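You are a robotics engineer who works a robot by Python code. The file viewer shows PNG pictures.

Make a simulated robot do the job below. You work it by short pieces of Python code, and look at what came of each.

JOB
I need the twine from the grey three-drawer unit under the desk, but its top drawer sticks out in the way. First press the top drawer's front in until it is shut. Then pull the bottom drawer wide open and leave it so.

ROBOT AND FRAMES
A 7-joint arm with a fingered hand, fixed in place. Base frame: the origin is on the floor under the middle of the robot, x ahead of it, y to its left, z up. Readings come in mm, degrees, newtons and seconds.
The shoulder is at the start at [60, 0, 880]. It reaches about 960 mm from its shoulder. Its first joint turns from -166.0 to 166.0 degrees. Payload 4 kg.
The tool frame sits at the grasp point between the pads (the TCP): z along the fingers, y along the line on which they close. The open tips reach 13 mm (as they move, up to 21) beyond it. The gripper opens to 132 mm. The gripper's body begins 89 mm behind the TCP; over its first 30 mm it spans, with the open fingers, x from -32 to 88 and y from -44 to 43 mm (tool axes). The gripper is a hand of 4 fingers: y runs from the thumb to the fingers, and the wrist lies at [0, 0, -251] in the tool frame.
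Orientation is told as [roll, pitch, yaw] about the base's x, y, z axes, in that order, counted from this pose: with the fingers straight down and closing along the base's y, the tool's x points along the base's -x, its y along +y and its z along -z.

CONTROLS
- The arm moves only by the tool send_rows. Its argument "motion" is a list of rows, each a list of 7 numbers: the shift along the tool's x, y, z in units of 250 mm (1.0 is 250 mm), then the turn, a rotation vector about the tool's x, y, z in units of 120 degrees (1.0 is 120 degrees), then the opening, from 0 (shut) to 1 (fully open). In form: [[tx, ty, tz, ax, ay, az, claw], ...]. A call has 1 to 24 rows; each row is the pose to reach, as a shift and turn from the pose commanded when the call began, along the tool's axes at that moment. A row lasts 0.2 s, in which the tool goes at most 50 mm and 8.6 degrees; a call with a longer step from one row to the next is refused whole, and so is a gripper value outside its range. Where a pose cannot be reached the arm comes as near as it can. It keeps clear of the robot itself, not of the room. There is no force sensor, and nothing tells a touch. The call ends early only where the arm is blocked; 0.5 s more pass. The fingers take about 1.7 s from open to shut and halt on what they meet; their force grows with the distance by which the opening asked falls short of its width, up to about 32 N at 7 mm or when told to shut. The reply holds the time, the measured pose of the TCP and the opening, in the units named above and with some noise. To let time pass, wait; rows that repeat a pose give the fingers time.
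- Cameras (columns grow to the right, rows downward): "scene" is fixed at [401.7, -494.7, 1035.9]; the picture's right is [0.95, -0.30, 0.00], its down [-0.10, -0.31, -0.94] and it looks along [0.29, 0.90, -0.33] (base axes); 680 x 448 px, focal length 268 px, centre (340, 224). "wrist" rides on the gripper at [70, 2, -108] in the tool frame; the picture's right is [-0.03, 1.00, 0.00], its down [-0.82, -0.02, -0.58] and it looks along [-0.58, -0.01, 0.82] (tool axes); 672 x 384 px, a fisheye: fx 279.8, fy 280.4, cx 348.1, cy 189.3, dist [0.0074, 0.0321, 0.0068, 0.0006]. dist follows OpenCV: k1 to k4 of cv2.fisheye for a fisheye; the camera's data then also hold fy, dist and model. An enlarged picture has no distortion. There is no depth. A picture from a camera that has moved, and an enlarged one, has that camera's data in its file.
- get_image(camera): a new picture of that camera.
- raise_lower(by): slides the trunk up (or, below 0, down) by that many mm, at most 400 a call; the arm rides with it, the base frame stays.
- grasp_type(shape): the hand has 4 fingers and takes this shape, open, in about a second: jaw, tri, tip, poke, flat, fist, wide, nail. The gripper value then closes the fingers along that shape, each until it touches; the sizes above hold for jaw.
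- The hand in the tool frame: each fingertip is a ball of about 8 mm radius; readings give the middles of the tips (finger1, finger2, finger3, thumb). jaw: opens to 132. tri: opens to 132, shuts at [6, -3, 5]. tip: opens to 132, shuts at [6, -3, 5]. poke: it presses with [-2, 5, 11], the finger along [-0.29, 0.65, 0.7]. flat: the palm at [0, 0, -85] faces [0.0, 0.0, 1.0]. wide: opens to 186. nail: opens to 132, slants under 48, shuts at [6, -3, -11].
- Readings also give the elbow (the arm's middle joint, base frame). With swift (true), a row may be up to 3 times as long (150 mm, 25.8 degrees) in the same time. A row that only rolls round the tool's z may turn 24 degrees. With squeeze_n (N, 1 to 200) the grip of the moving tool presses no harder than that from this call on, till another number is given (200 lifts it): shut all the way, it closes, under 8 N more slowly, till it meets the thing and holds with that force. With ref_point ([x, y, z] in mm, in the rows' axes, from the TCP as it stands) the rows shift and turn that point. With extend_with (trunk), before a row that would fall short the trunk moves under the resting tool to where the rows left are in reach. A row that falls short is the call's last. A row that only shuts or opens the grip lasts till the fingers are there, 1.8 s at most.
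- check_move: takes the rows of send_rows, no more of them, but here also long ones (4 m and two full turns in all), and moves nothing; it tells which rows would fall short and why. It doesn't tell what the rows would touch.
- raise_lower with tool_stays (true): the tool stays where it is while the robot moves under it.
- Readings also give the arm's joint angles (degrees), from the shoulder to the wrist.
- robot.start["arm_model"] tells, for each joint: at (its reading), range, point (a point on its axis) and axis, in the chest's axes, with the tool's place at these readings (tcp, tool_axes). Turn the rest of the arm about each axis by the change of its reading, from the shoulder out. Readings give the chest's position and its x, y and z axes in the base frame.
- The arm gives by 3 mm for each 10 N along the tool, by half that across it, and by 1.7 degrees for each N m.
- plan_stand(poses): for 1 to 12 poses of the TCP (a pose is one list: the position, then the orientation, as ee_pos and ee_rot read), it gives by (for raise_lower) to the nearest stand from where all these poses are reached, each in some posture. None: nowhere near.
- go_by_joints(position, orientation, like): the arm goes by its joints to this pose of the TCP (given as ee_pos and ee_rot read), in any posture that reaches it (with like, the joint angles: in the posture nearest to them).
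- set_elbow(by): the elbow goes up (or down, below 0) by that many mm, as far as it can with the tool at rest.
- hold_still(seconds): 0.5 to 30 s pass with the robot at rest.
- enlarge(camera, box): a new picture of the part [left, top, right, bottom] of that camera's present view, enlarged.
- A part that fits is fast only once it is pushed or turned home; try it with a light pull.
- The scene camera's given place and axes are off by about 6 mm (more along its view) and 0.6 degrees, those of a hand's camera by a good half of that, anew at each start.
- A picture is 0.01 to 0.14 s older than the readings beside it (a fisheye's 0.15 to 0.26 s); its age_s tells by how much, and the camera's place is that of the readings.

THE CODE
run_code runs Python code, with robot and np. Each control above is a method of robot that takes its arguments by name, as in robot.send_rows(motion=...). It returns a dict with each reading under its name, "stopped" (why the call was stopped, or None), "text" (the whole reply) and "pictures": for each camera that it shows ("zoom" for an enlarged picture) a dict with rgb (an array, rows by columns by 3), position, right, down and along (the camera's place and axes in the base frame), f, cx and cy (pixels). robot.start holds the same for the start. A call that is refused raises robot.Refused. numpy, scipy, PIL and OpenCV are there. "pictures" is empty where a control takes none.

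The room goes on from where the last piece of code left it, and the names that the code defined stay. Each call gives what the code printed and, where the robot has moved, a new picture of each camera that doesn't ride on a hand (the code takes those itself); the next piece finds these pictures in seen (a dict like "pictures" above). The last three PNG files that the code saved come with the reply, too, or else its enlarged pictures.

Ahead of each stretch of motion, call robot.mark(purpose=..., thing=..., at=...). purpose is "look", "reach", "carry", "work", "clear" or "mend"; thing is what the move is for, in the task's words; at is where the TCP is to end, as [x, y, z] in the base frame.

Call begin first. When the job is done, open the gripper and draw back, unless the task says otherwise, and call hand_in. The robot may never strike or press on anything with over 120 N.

Request:
begin()

```text
The code runs in /workdir/runs/start0.
time: 0.0
ee_pos: [301.6, 437.1, 792.6]
ee_rot: [-0.1, 0.0, 0.2]
gripper_width: 132.2
shape: jaw
fingertips: [[18.0, 73.9, 4.7], [-18.3, 73.5, 5.5], [-18.0, -73.8, 5.7], [18.1, -74.3, 4.7]]
joint angles: [-49.1, 27.8, 16.3, 95.8, -8.9, 57.7, -21.7]
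elbow: [187.1, 159.8, 1190.5]
trunk travel left (down, up): [-325.0, 265.0]
chest position: [0.0, -0.2, 879.8]
chest axes: [[1.0, 0.0004, -0.0001], [-0.0004, 1.0, -0.0001], [0.0001, 0.0001, 1.0]]
at 0 s; pictures: scene
```

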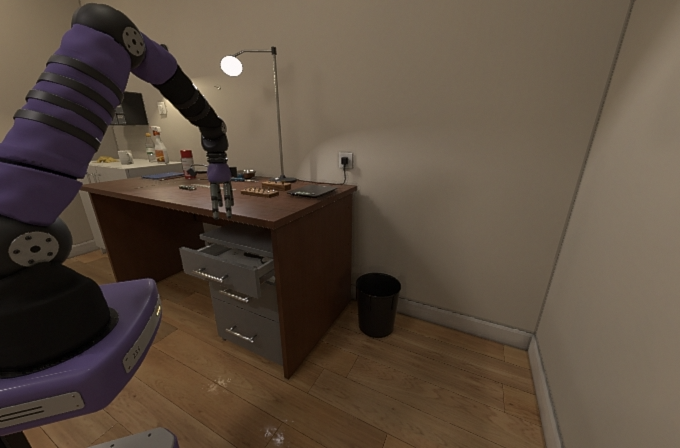

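```python
import json
from PIL import Image
print({k:(v if k not in ('pictures',) else None) for k,v in robot.start.items()})
z=robot.enlarge(camera='scene',box=[160,190,320,390])
Image.fromarray(z['pictures']['zoom']['rgb']).save('z0.png')
print({k:v for k,v in z['pictures']['zoom'].items() if k!='rgb'}, z['pictures']['zoom']['rgb'].shape)
w=robot.get_image(camera='wrist')
print({k:v for k,v in w['pictures']['wrist'].items() if k!='rgb'})
Image.fromarray(w['pictures']['wrist']['rgb']).resize((1344,768),Image.LANCZOS).save('w0.png')
print({k:v for k,v in robot.start['pictures']['scene'].items() if k!='rgb'})
```

```text
{'stopped': None, 'text': 'time: 0.0\nee_pos: [301.6, 437.1, 792.6]\nee_rot: [-0.1, 0.0, 0.2]\ngripper_width: 132.2\nshape: jaw\nfingertips: [[18.0, 73.9, 4.7], [-18.3, 73.5, 5.5], [-18.0, -73.8, 5.7], [18.1, -74.3, 4.7]]\njoint angles: [-49.1, 27.8, 16.3, 95.8, -8.9, 57.7, -21.7]\nelbow: [187.1, 159.8, 1190.5]\ntrunk travel left (down, up): [-325.0, 265.0]\nchest position: [0.0, -0.2, 879.8]\nchest axes: [[1.0, 0.0004, -0.0001], [-0.0004, 1.0, -0.0001], [0.0001, 0.0001, 1.0]]', 'time': 0.0, 'ee_pos': [301.6, 437.1, 792.6], 'ee_rot': [-0.1, 0.0, 0.2], 'gripper_width': 132.2, 'shape': 'jaw', 'fingertips': [[18.0, 73.9, 4.7], [-18.3, 73.5, 5.5], [-18.0, -73.8, 5.7], [18.1, -74.3, 4.7]], 'joint angles': [-49.1, 27.8, 16.3, 95.8, -8.9, 57.7, -21.7], 'elbow': [187.1, 159.8, 1190.5], 'trunk travel left (down, up)': [-325.0, 265.0], 'chest position': [0.0, -0.2, 879.8], 'chest axes': [[1.0, 0.0004, -0.0001], [-0.0004, 1.0, -0.0001], [0.0001, 0.0001, 1.0]], 'pictures': None, 'arm_model': {'at': [-49.09, 27.78, 16.28, 95.77, -8.87, 57.7, -21.68], 'range': [[-164.0, 164.0], [-84.0, 118.0], [-147.0, 147.0], [2.0, 147.0], [-164.0, 164.0], [-115.0, 115.0], [-172.0, 172.0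]], 'point': [[59.9, -0.1, -165.4], [59.9, -0.1, 0.2], [93.7, 38.9, 98.3], [185.6, 161.0, 310.5], [231.2, 260.4, 285.4], [301.3, 436.9, 165.4], [301.3, 437.0, 95.4]], 'axis': [[0.0001, 0.0001, -1.0], [-0.7558, 0.6548, 0.0], [0.3051, 0.3522, 0.8848], [-0.8879, 0.4411, 0.1306], [0.3119, 0.7859, -0.5339], [-0.9294, 0.369, 0.0002], [0.0, 0.0005, -1.0]], 'slides': [False, False, False, False, False, False, False], 'tcp': [301.3, 437.1, -85.9], 'tool_axes': [[-1.0, -0.0005, 0.0], [-0.0005, 1.0, 0.0005], [0.0, 0.0005, -1.0]]}}
{'position': array([ 401.7, -494.7, 1035.9]), 'right': array([ 0.9524, -0.3048,  0.    ]), 'down': array([-0.1003, -0.3134, -0.9443]), 'along': array([ 0.2878,  0.8994, -0.329 ]), 'f': 600.7, 'cx': 564.0, 'cy': 76.2, 'age_s': 0.027} (448, 680, 3)
{'position': array([230.6, 441.1, 899.9]), 'right': array([0.0239, 0.9997, 0.0011]), 'down': array([ 0.8164, -0.0201,  0.5771]), 'along': array([ 0.577 , -0.0129, -0.8166]), 'f': 279.8, 'cx': 348.1, 'cy': 189.3, 'fy': 280.4, 'dist': array([0.0074, 0.0321, 0.0068, 0.0006]), 'model': 'fisheye', 'age_s': 0.195}
{'position': array([ 401.7, -494.7, 1035.9]), 'right': array([ 0.9524, -0.3048,  0.    ]), 'down': array([-0.1003, -0.3134, -0.9443]), 'along': array([ 0.2878,  0.8994, -0.329 ]), 'f': 268.2, 'cx': 340.0, 'cy': 224.0, 'age_s': 0.027}
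at 0 s; pictures: z0.png, w0.png
```

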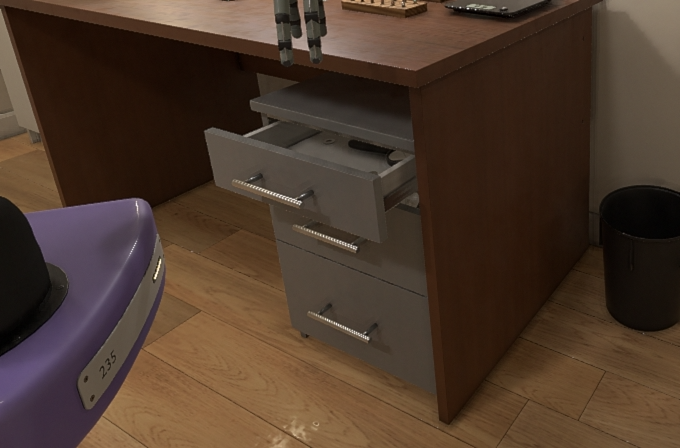

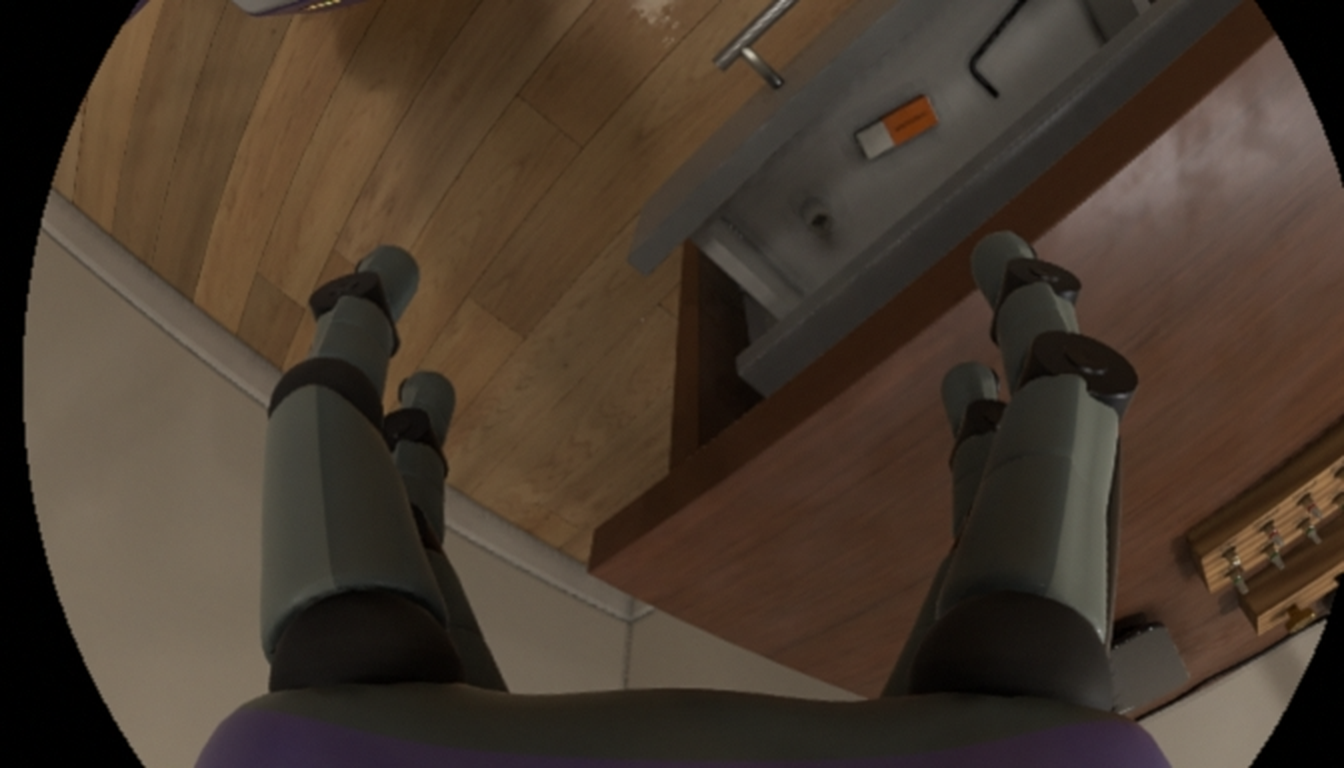

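```python
P={}
def zoom(name,cam,box,scale=2):
    r=robot.enlarge(camera=cam,box=box)
    p=r['pictures']['zoom']; P[name]=p
    im=Image.fromarray(p['rgb'])
    im.resize((im.width*scale,im.height*scale),Image.LANCZOS).save(name+'.png')
    print(name,p['rgb'].shape,{k:(np.round(v,4).tolist() if not isinstance(v,str) else v) for k,v in p.items() if k!='rgb'})
    return p
P['w0']=w['pictures']['wrist']; P['s0']=robot.start['pictures']['scene']
zoom('s1','scene',[175,230,289,305])
zoom('s2','scene',[195,300,309,385])
zoom('w1','wrist',[290,0,500,210])
```

```text
s1 (448, 680, 3) {'position': [401.7, -494.7, 1035.9], 'right': [0.9524, -0.3048, 0.0], 'down': [-0.1003, -0.3134, -0.9443], 'along': [0.2878, 0.8994, -0.329], 'f': 1599.6, 'cx': 984.2, 'cy': -35.5, 'age_s': 0.027}
s2 (448, 680, 3) {'position': [401.7, -494.7, 1035.9], 'right': [0.9524, -0.3048, 0.0], 'down': [-0.1003, -0.3134, -0.9443], 'along': [0.2878, 0.8994, -0.329], 'f': 1413.4, 'cx': 803.8, 'cy': -400.6, 'age_s': 0.027}
w1 (672, 672, 3) {'position': [230.6, 441.1, 899.9], 'right': [0.0239, 0.9997, 0.0011], 'down': [0.8164, -0.0201, 0.5771], 'along': [0.577, -0.0129, -0.8166], 'f': 699.3, 'cx': 174.8, 'cy': 614.7, 'age_s': 0.195}
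at 0 s; pictures: s1.png, s2.png, w1.png
```

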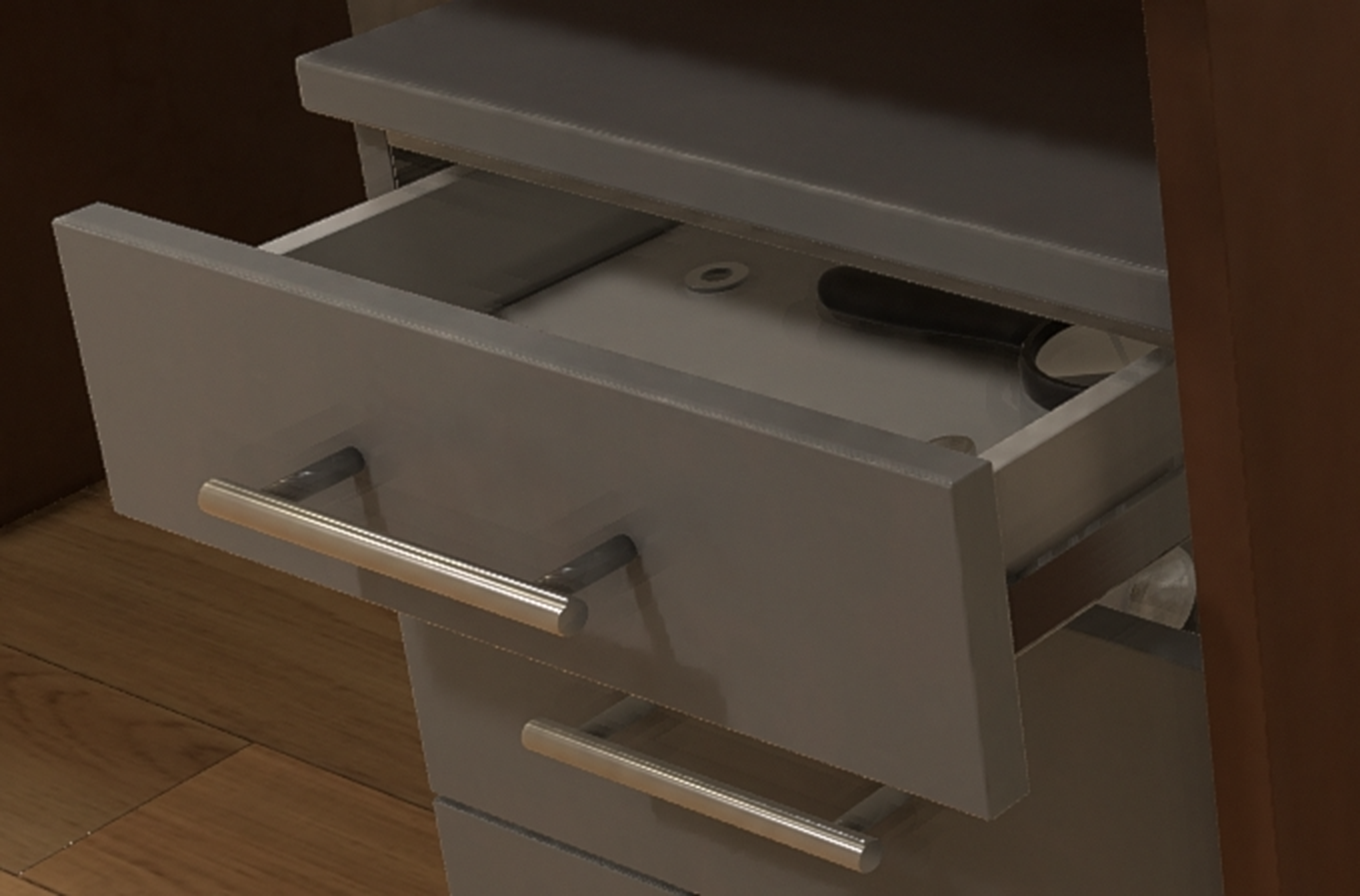

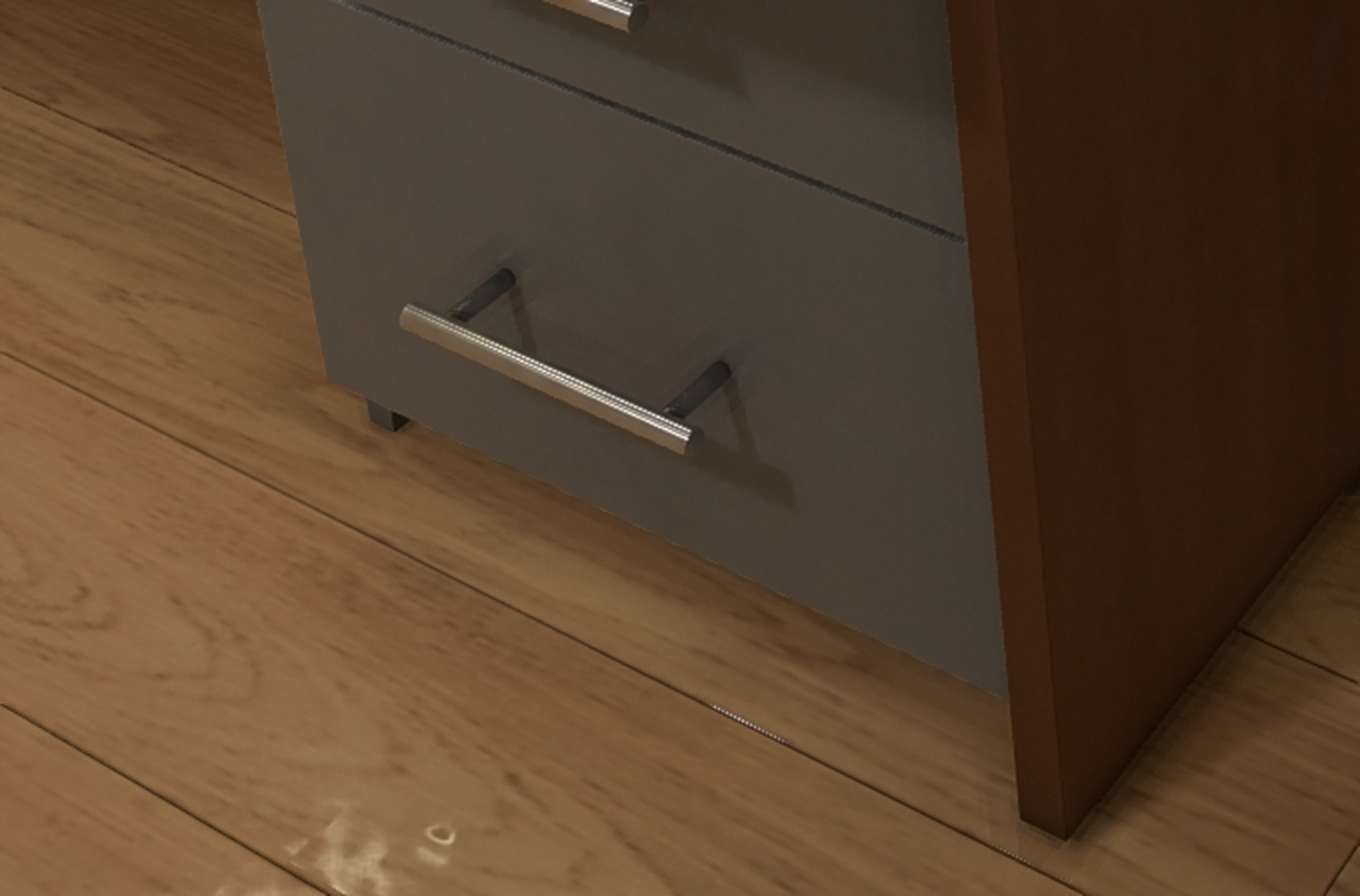

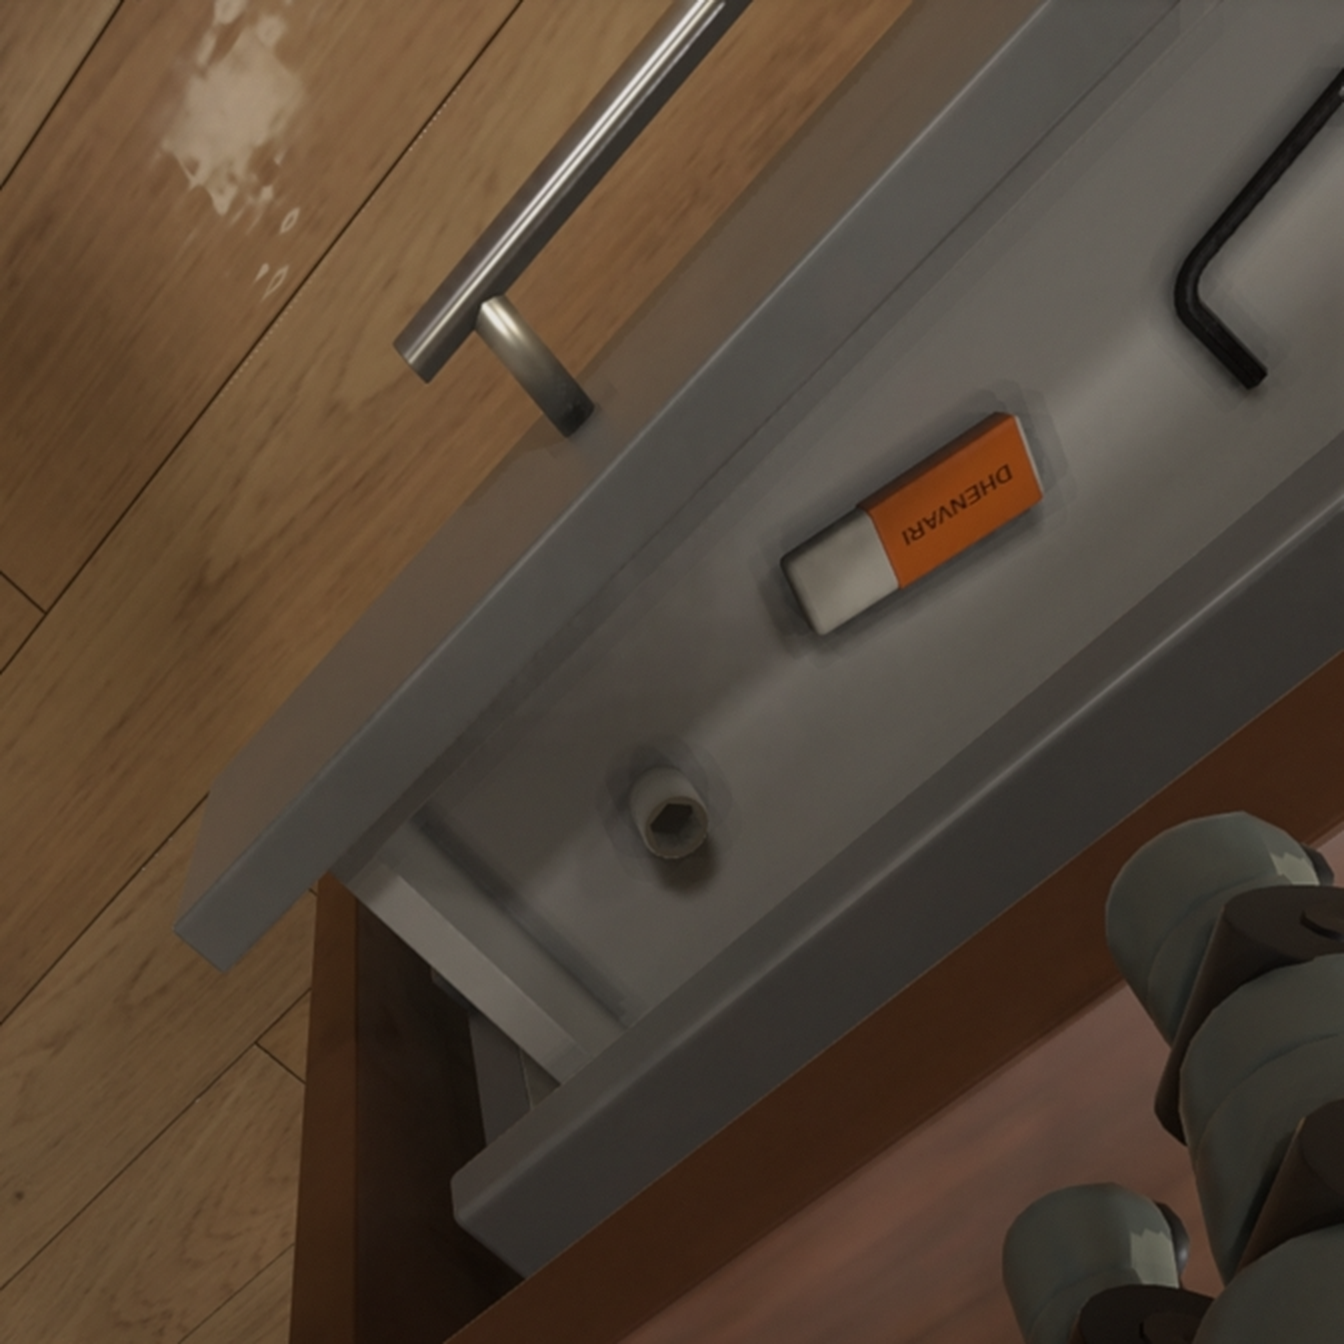

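```python
def ray(n,x,y,s=2):
    p=P[n]; u=x/s; v=y/s
    if 'dist' in p:
        import cv2
        K=np.array([[p['f'],0,p['cx']],[0,p['fy'],p['cy']],[0,0,1.]])
        q=cv2.fisheye.undistortPoints(np.array([[[u,v]]],float),K,np.array(p['dist'],float))[0,0]
        a,b=q
    else:
        a=(u-p['cx'])/p['f']; b=(v-p['cy'])/p['f']
    d=np.array(p['along'])+a*np.array(p['right'])+b*np.array(p['down'])
    return np.array(p['position'],float), d/np.linalg.norm(d)
def tri(*rs):
    A=np.zeros((3,3));b=np.zeros(3)
    for o,d in rs:
        M=np.eye(3)-np.outer(d,d);A+=M;b+=M@o
    x=np.linalg.solve(A,b)
    return x,[round(float(np.linalg.norm((np.eye(3)-np.outer(d,d))@(x-o))),1) for o,d in rs]
def hit(r,n,c):
    o,d=r; n=np.array(n,float); return o+d*(c-n@o)/(n@d)
def proj(n,X,s=2):
    p=P[n]; d=np.array(X,float)-p['position']
    c=np.array([d@p['right'],d@p['down'],d@p['along']])
    if 'dist' in p:
        r=np.hypot(c[0],c[1]); th=np.arctan2(r,c[2]); k=p['dist']
        td=th*(1+k[0]*th**2+k[1]*th**4+k[2]*th**6+k[3]*th**8)
        return s*np.array([p['cx']+p['f']*td*c[0]/r,p['cy']+p['fy']*td*c[1]/r])
    return s*np.array([p['cx']+p['f']*c[0]/c[2],p['cy']+p['f']*c[1]/c[2]])
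np.set_printoptions(precision=1,suppress=True)
print('front top right corner',tri(ray('s1',953,483),ray('w1',176,930)))
print('front top right back corner',tri(ray('s1',991,462),ray('w1',226,973)))
print('front bottom right corner',tri(ray('s1',990,821),ray('w1',209,793)))
print('bar right end',tri(ray('s1',572,617),ray('w1',411,364)))
print('post right base',tri(ray('s1',627,548),ray('w1',582,422)))
print('desk panel foot',hit(ray('s2',1066,838),[0,0,1],0),hit(ray('s2',1020,820),[0,0,1],0),hit(ray('s2',1358,480),[0,0,1],0))
print('unit foot',hit(ray('s2',392,431),[0,0,1],0),hit(ray('s2',370,420),[0,0,1],0))
print('floor line',hit(ray('s2',0,352),[0,0,1],0),hit(ray('s2',1085,895),[0,0,1],0))
print('floor line w',hit(ray('w1',521,0),[0,0,1],0),hit(ray('w1',0,672),[0,0,1],0))
```

```text
front top right corner (array([371.1, 394.7, 570.5]), [0.6, 0.6])
front top right back corner (array([382.7, 406.2, 570. ]), [0.0, 0.0])
front bottom right corner (array([372. , 393.1, 455.5]), [1.2, 1.2])
bar right end (array([254.6, 455.4, 512.1]), [0.1, 0.1])
post right base (array([267.5, 496.8, 511. ]), [0.2, 0.2])
desk panel foot [457.4 422.4   0. ] [440.1 437.    0. ] [618.3 578.5   0. ]
unit foot [170.2 755.5   0. ] [159.2 766.8   0. ]
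floor line [-25.8 875.7   0. ] [461.3 393.2   0. ]
floor line w [137.  527.6   0. ] [441.8 222.1   0. ]
at 0 s; pictures: none, as the robot has not moved
```

```python
Z=np.array([0,0,1.])
A=hit(ray('s1',54,221),Z,570.5);B=hit(ray('s1',953,483),Z,570.5)
print('top edge',A,B,np.degrees(np.arctan2(*(A-B)[[1,0]]))-90,np.linalg.norm(A-B))
A2=hit(ray('w1',1048,0),Z,570.5);B2=hit(ray('w1',176,930),Z,570.5)
print('top edge w',A2,B2,np.degrees(np.arctan2(*(A2-B2)[[1,0]]))-90)
A3=hit(ray('w1',711,0),Z,512);B3=hit(ray('w1',411,364),Z,512)
A3=hit(ray('w1',716,0),Z,512)
print('bar w',A3,B3,np.degrees(np.arctan2(*(A3-B3)[[1,0]]))-90)
A4=hit(ray('s1',208,497),Z,512);B4=hit(ray('s1',572,617),Z,512)
print('bar s',A4,B4,np.degrees(np.arctan2(*(A4-B4)[[1,0]]))-90,np.linalg.norm(A4-B4))
a=np.radians(45.0)
EI=np.array([np.cos(a),np.sin(a),0]);EL=np.array([-np.sin(a),np.cos(a),0])
def U(x): return np.array([EI@x,EL@x,x[2]])
def W(u): return u[0]*EI+u[1]*EL+u[2]*Z
for n_,x in [('TL',A),('TR',B),('TRw',B2),('barL',A4),('barR',B4),('barRw',B3),('postR',hit(ray('s1',627,548),Z,511.5)),('postL',hit(ray('s1',353,460),Z,511.5)),('panel',np.array([440.1,437,0])),('panel2',np.array([457.4,422.4,0])),('foot',np.array([170.2,755.5,0]))]:
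    print(n_,U(x))
```

```text
top edge [ 75.2 685.9 570.5] [371.6 395.3 570.5] 45.570428712789464 415.05663649968113
top edge w [198.6 566.5 570.5] [370.5 394.6 570.5] 44.99616327611196
bar w [191.2 519.3 512. ] [254.7 455.5 512. ] 44.85293817087057
bar s [133.7 572.3 512. ] [254.5 455.5 512. ] 45.98523964942123 168.0221606386579
TL [538.2 431.8 570.5]
TR [542.3  16.8 570.5]
TRw [541.   17.1 570.5]
barL [499.2 310.1 512. ]
barR [502.1 142.1 512. ]
barRw [502.1 142.  512. ]
postR [539.8 161.4 511.5]
postL [538.5 290.7 511.5]
panel [620.2  -2.2   0. ]
panel2 [622.1 -24.7   0. ]
foot [654.6 413.9   0. ]
at 0 s; pictures: none, as the robot has not moved
```

```python
for n_,r,l in [('mid barR',ray('s1',870,855),142),('mid barL',ray('s1',531,735),310),('bot barR',ray('s2',695,440),142),('bot barL',ray('s2',409,317),310),
  ('bot postR',ray('s2',722,371),161.4),('bot postL',ray('s2',508,276),290.7),('bot front BL',ray('s2',326,377),431.8),('mid front BL',ray('s1',435,796),431.8),('unit top FL',ray('s1',297,60),431.8),('unit top FL low',ray('s1',302,109),431.8)]:
    print(n_,U(hit(r,EL,l)))
print('unit top corner from wrist', U(hit(ray('w1',455,1215),EL,14)),U(hit(ray('w1',452,1180),EL,14)))
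for zz in (590,600,610,620):
    print(zz,U(hit(ray('w1',455,1215),Z,zz)),U(hit(ray('w1',1344,490),Z,zz)),U(hit(ray('s1',297,60),Z,zz)),U(hit(ray('s1',1167,275),Z,zz)))
zoom('s3','scene',[60,140,380,350])
zoom('s4','scene',[0,238,320,448])
zoom('w2','wrist',[250,100,520,370])
```

```text
mid barR [602.2 142.  362.6]
mid barL [600.  310.  361.9]
bot barR [603.1 142.  152.8]
bot barL [600.9 310.  151.5]
bot postR [639.  161.4 152.2]
bot postL [639.5 290.7 152.4]
bot front BL [637.5 431.8  39.4]
mid front BL [638.9 431.8 273.6]
unit top FL [638.  431.8 596. ]
unit top FL low [636.4 431.8 576.8]
unit top corner from wrist [643.1  14.  591. ] [643.5  14.  573.5]
590 [643.6  13.6 590. ] [645.2 255.6 590. ] [647.7 446.4 590. ] [651.1  26.9 590. ]
600 [638.2  17.9 600. ] [639.7 252.2 600. ] [631.7 422.2 600. ] [635.   12.1 600. ]
610 [632.7  22.3 610. ] [634.2 248.7 610. ] [615.7 398.  610. ] [619.   -2.7 610. ]
620 [627.3  26.7 620. ] [628.7 245.3 620. ] [599.7 373.7 620. ] [602.9 -17.6 620. ]
s3 (448, 680, 3) {'position': [401.7, -494.7, 1035.9], 'right': [0.9524, -0.3048, 0.0], 'down': [-0.1003, -0.3134, -0.9443], 'along': [0.2878, 0.8994, -0.329], 'f': 569.8, 'cx': 595.0, 'cy': 179.4, 'age_s': 0.027}
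s4 (448, 680, 3) {'position': [401.7, -494.7, 1035.9], 'right': [0.9524, -0.3048, 0.0], 'down': [-0.1003, -0.3134, -0.9443], 'along': [0.2878, 0.8994, -0.329], 'f': 569.8, 'cx': 722.5, 'cy': -28.0, 'age_s': 0.027}
w2 (672, 672, 3) {'position': [230.6, 441.1, 899.9], 'right': [0.0239, 0.9997, 0.0011], 'down': [0.8164, -0.0201, 0.5771], 'along': [0.577, -0.0129, -0.8166], 'f': 544.0, 'cx': 229.5, 'cy': 205.9, 'age_s': 0.195}
at 0 s; pictures: s3.png, s4.png, w2.png
```

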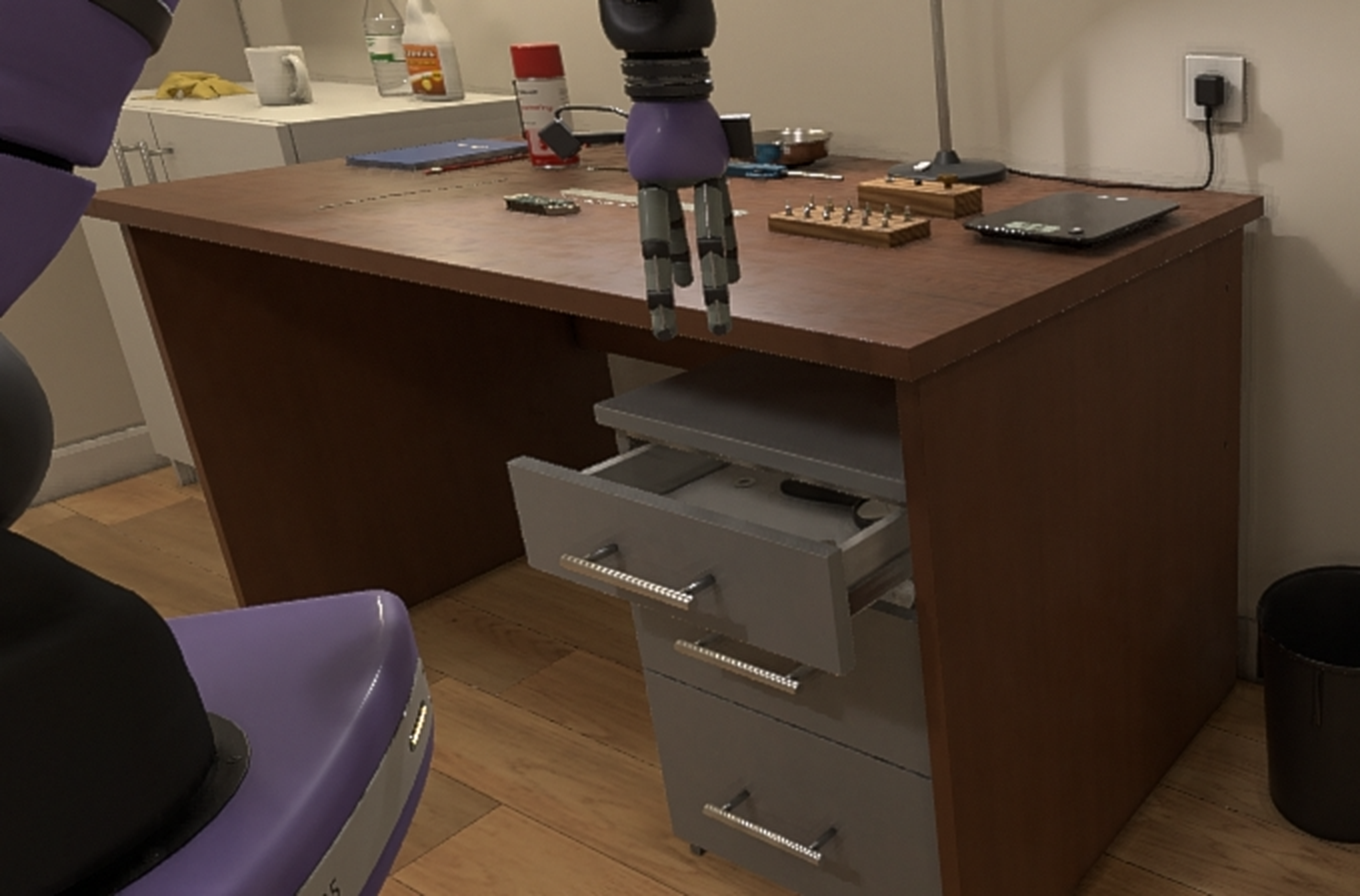

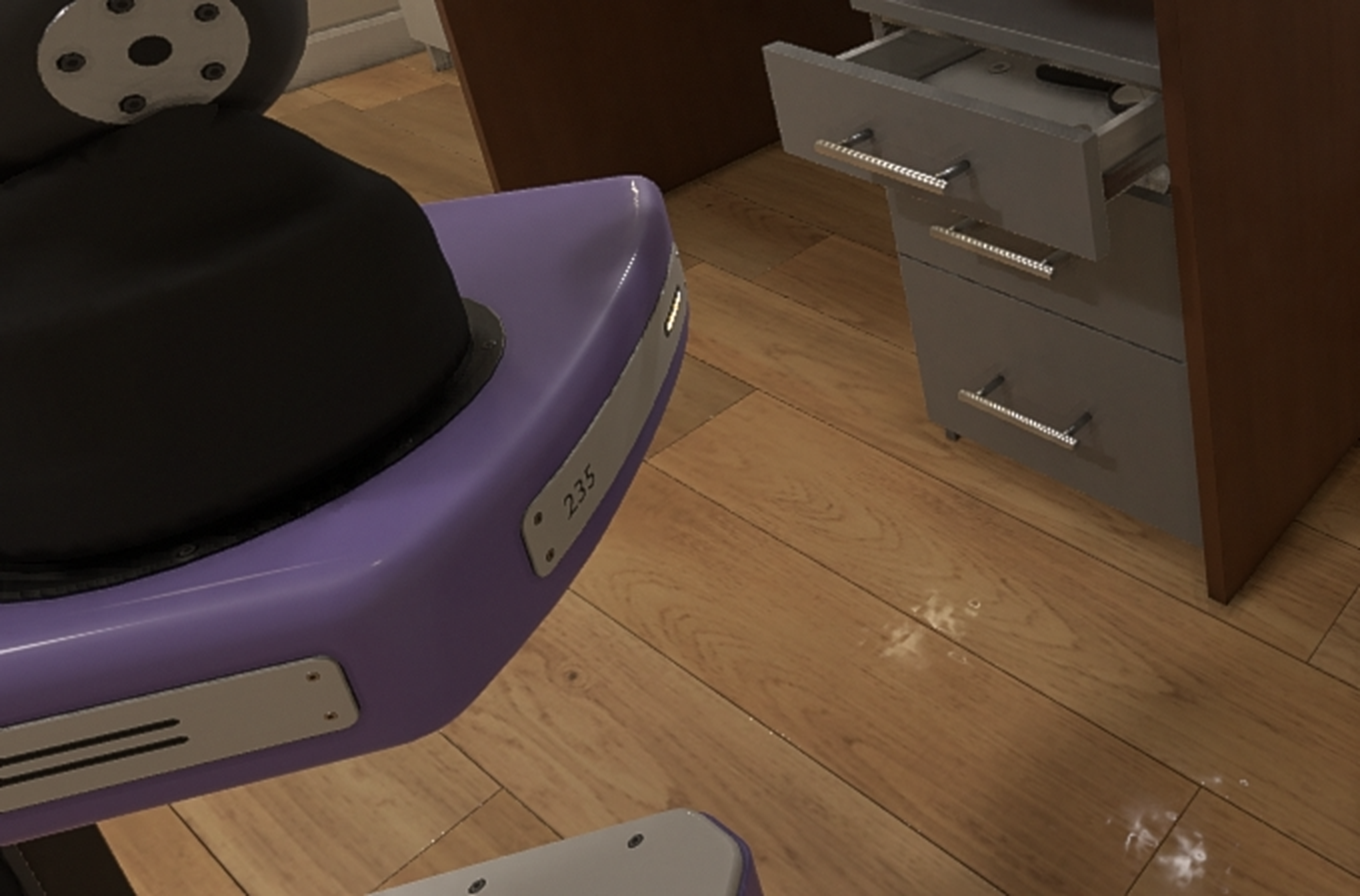

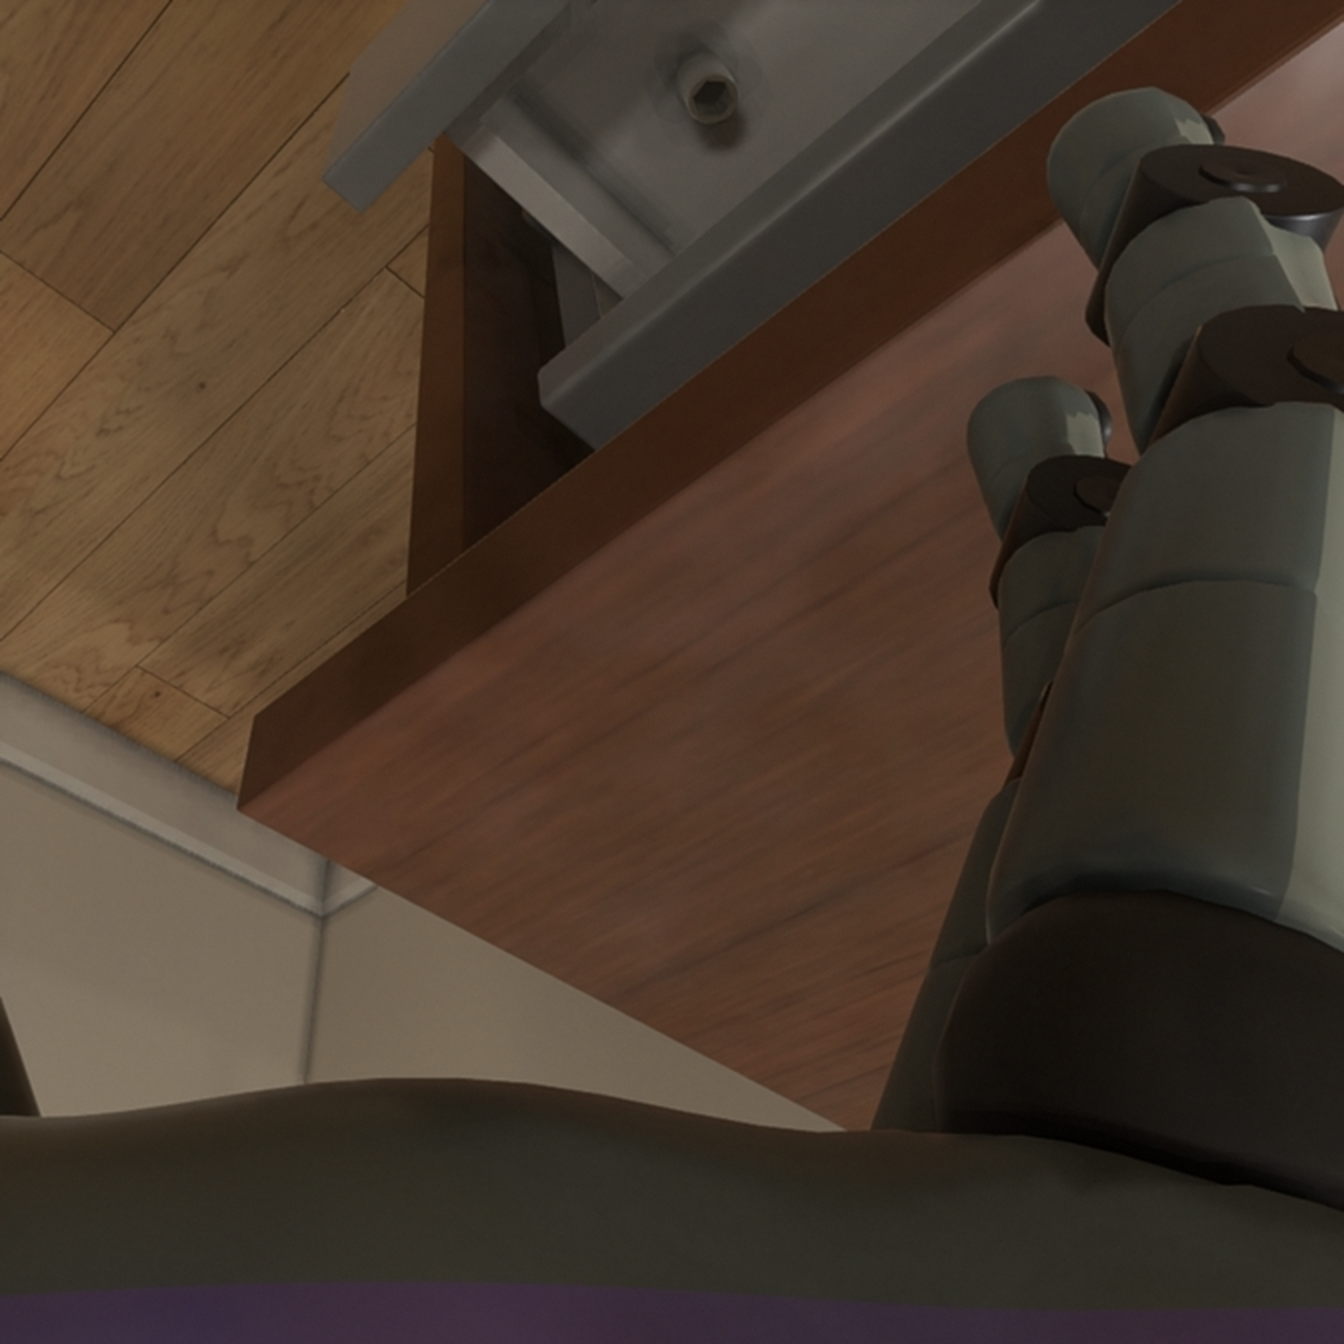

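```python
x,e=tri(ray('s3',910,348),ray('w2',238,808));print('desk top corner',x,U(x),e)
x,e=tri(ray('s3',912,381),ray('w2',256,715));print('desk top corner low',x,U(x),e)
x,e=tri(ray('s4',674,310),ray('w0',322,4));print('chest light',x,U(x),e)
for zz in (0,50,100,150,200,250,300,350,400):
    print(zz,hit(ray('s4',690,810),Z,zz),hit(ray('s4',748,860),Z,zz),hit(ray('s4',380,893),Z,zz))
for zz in (600,650,700,720):
    print(zz,hit(ray('s4',640,178),Z,zz),hit(ray('s4',375,565),Z,zz),hit(ray('s4',430,205),Z,zz),hit(ray('s4',0,650),Z,zz))
zoom('s5','scene',[0,330,200,448])
zoom('w3','wrist',[60,0,260,100])
```

```text
desk top corner [450.6 384.9 747.2] [590.7 -46.5 747.2] [0.7, 0.7]
desk top corner low [450.2 384.9 720. ] [590.5 -46.2 720. ] [0.2, 0.2]
chest light [156.4 216.2 584.4] [263.4  42.3 584.4] [29.1, 29.1]
0 [-13.4 359.7   0. ] [ 44.4 299.3   0. ] [-235.2  362.8    0. ]
50 [  6.6 318.4  50. ] [ 61.6 260.9  50. ] [-204.5  321.4   50. ]
100 [ 26.7 277.2 100. ] [ 78.9 222.6 100. ] [-173.7  280.   100. ]
150 [ 46.7 235.9 150. ] [ 96.1 184.3 150. ] [-143.   238.6  150. ]
200 [ 66.7 194.7 200. ] [113.3 146.  200. ] [-112.3  197.2  200. ]
250 [ 86.8 153.5 250. ] [130.6 107.7 250. ] [-81.5 155.8 250. ]
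300 [106.8 112.2 300. ] [147.8  69.3 300. ] [-50.8 114.5 300. ]
350 [126.8  71.  350. ] [165.1  31.  350. ] [-20.   73.1 350. ]
400 [146.9  29.8 400. ] [182.3  -7.3 400. ] [ 10.7  31.7 400. ]
600 [ 63.6 380.9 600. ] [ 60.1  29.7 600. ] [-64.7 383.9 600. ] [-66.6  26.  600. ]
650 [102.4 280.5 650. ] [ 99.3 -30.5 650. ] [-11.2 283.2 650. ] [-12.9 -33.8 650. ]
700 [141.2 180.  700. ] [138.5 -90.6 700. ] [ 42.3 182.4 700. ] [ 40.8 -93.5 700. ]
720 [156.7 139.9 720. ] [ 154.1 -114.7  720. ] [ 63.7 142.1 720. ] [  62.3 -117.4  720. ]
s5 (448, 680, 3) {'position': [401.7, -494.7, 1035.9], 'right': [0.9524, -0.3048, 0.0], 'down': [-0.1003, -0.3134, -0.9443], 'along': [0.2878, 0.8994, -0.329], 'f': 911.7, 'cx': 1156.0, 'cy': -313.6, 'age_s': 0.027}
w3 (672, 672, 3) {'position': [230.6, 441.1, 899.9], 'right': [0.0239, 0.9997, 0.0011], 'down': [0.8164, -0.0201, 0.5771], 'along': [0.577, -0.0129, -0.8166], 'f': 371.6, 'cx': 796.9, 'cy': 796.9, 'age_s': 0.195}
at 0 s; pictures: s5.png, w3.png
```

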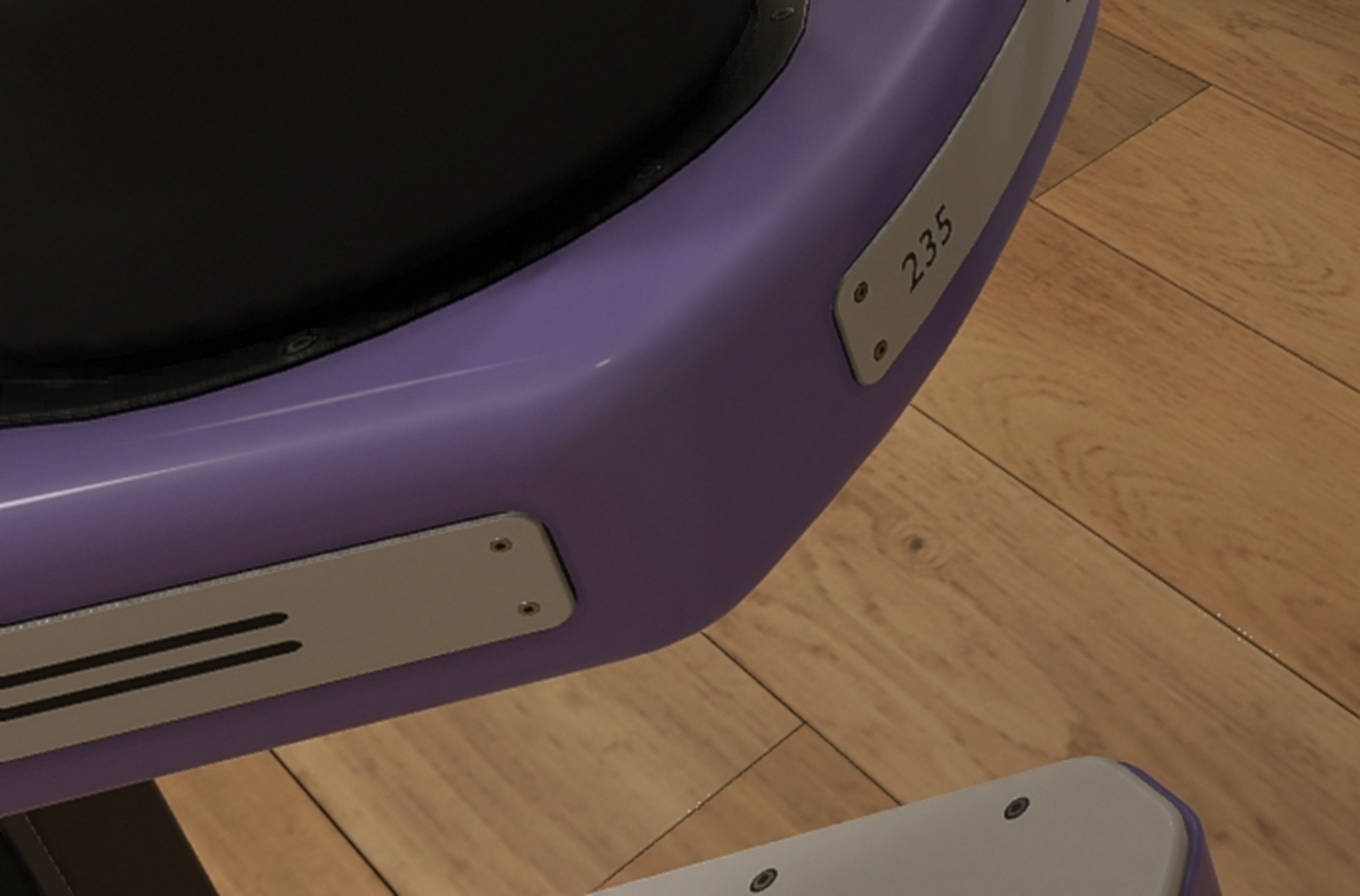

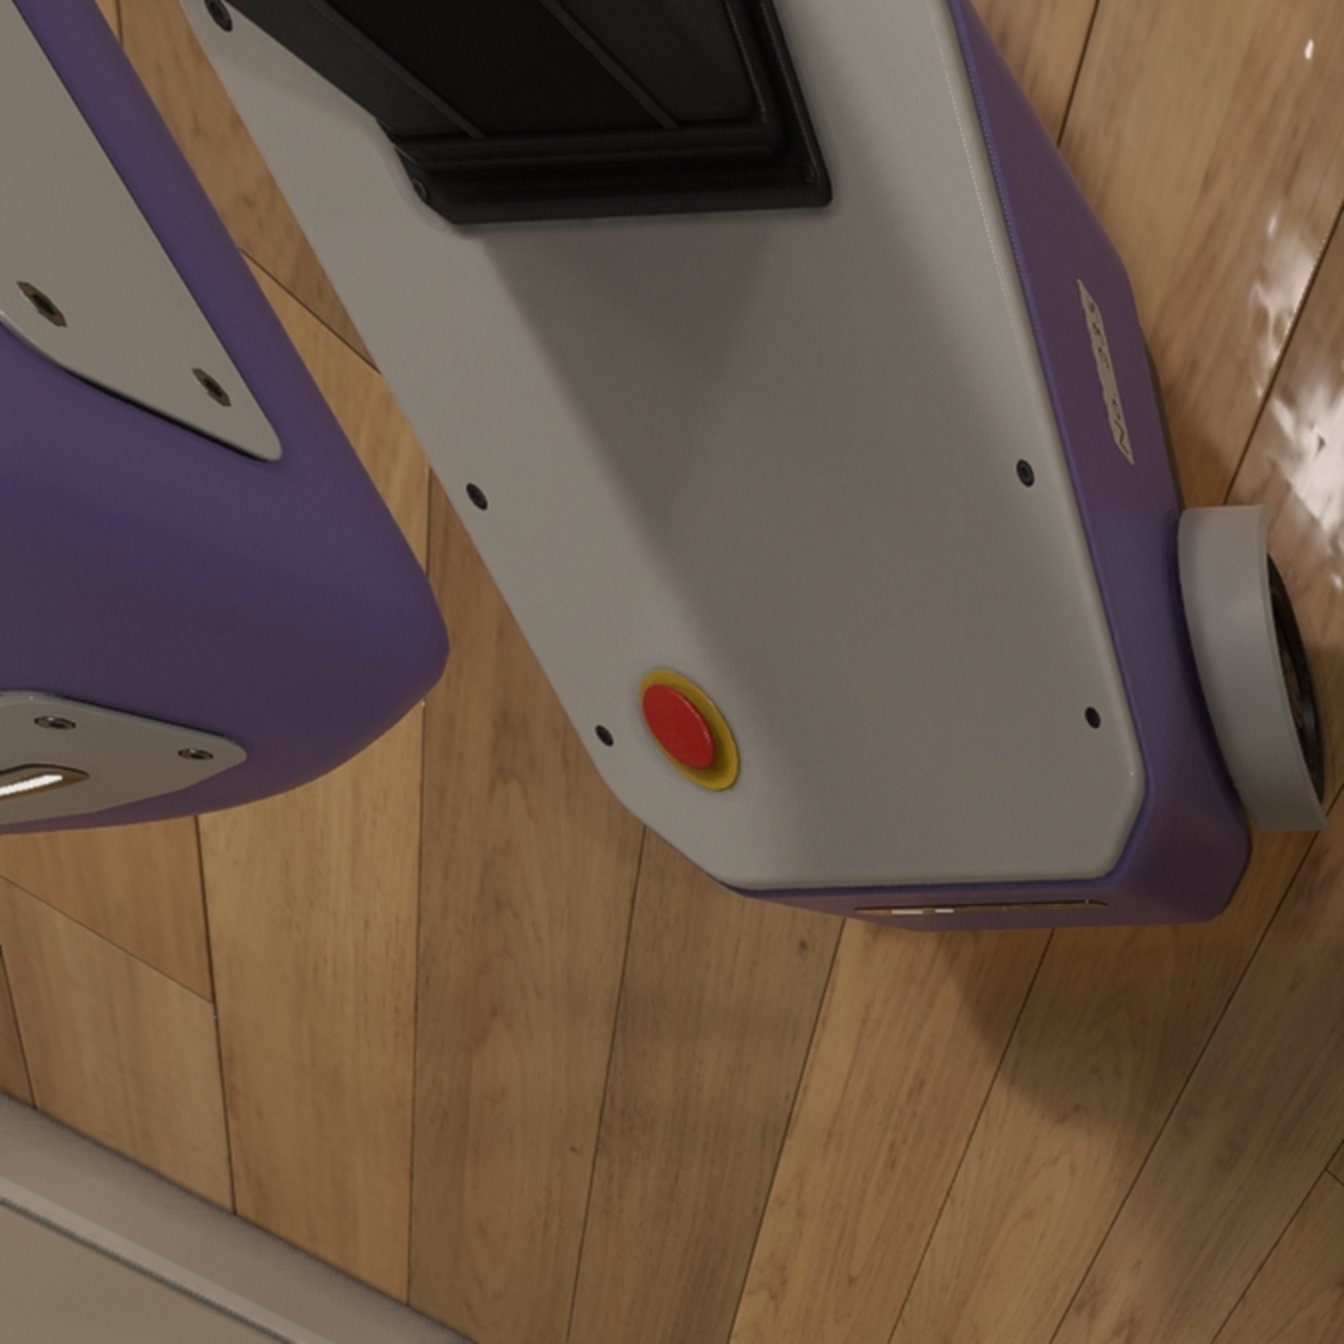

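```python
print(tri(ray('s5',1016,808),ray('w3',1093,717)))
print(tri(ray('s5',763,880),ray('w3',1025,473)))
zt=tri(ray('s5',1016,808),ray('w3',1093,717))[0][2]
for q in [(1110,877),(1143,790),(730,885),(615,790),(830,203),(455,222),(680,725)]:
    x=hit(ray('w3',*q),Z,zt);print(q,x,U(x))
for zz in (30,60,100,140,180):
  print(zz,[ (hit(ray('w3',*q),Z,zz)) for q in [(1215,918),(1250,850),(1325,826),(1262,508),(1260,828)]])
print('chest', [hit(ray('w3',447,650),Z,zz) for zz in (600,620,640,660)])
zoom('w4','wrist',[130,0,330,120])
```

```text
(array([ 54.2, 149.8, 241.1]), [0.5, 0.5])
(array([-31.4, 149.4, 241.3]), [0.4, 0.4])
(1110, 877) [122.3 132.2 241.1] [179.9   7.  241.1]
(1143, 790) [ 84.1 168.  241.1] [178.3  59.3 241.1]
(730, 885) [ 120.2 -115.3  241.1] [   3.4 -166.5  241.1]
(615, 790) [  76.5 -156.3  241.1] [ -56.5 -164.6  241.1]
(830, 203) [-108.    93.   241.1] [-10.6 142.1 241.1]
(455, 222) [-107.5  -86.2  241.1] [-137.    15.   241.1]
(680, 725) [ 51.1 -96.8 241.1] [ -32.3 -104.5  241.1]
30 [array([115.5, 114.3,  30. ]), array([ 74. , 157.2,  30. ]), array([ 61.3, 223.4,  30. ]), array([-97.6, 215.9,  30. ]), array([ 61.2, 169.2,  30. ])]
60 [array([119.5, 125.6,  60. ]), array([ 79.4, 166.9,  60. ]), array([ 67.1, 230.9,  60. ]), array([-86.3, 223.6,  60. ]), array([ 67. , 178.6,  60. ])]
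100 [array([124.8, 140.6, 100. ]), array([ 86.6, 180. , 100. ]), array([ 74.9, 240.9, 100. ]), array([-71.2, 234. , 100. ]), array([ 74.8, 191.1, 100. ])]
140 [array([130.1, 155.6, 140. ]), array([ 93.8, 193.1, 140. ]), array([ 82.7, 250.9, 140. ]), array([-56.1, 244.4, 140. ]), array([ 82.6, 203.6, 140. ])]
180 [array([135.4, 170.6, 180. ]), array([101. , 206.1, 180. ]), array([ 90.5, 260.9, 180. ]), array([-41. , 254.7, 180. ]), array([ 90.4, 216.1, 180. ])]
chest [array([134.6, 145.3, 600. ]), array([141., 165., 620.]), array([147.4, 184.8, 640. ]), array([153.8, 204.5, 660. ])]
w4 (672, 672, 3) {'position': [230.6, 441.1, 899.9], 'right': [0.0239, 0.9997, 0.0011], 'down': [0.8164, -0.0201, 0.5771], 'along': [0.577, -0.0129, -0.8166], 'f': 623.1, 'cx': 713.1, 'cy': 723.4, 'age_s': 0.195}
at 0 s; pictures: w4.png
```

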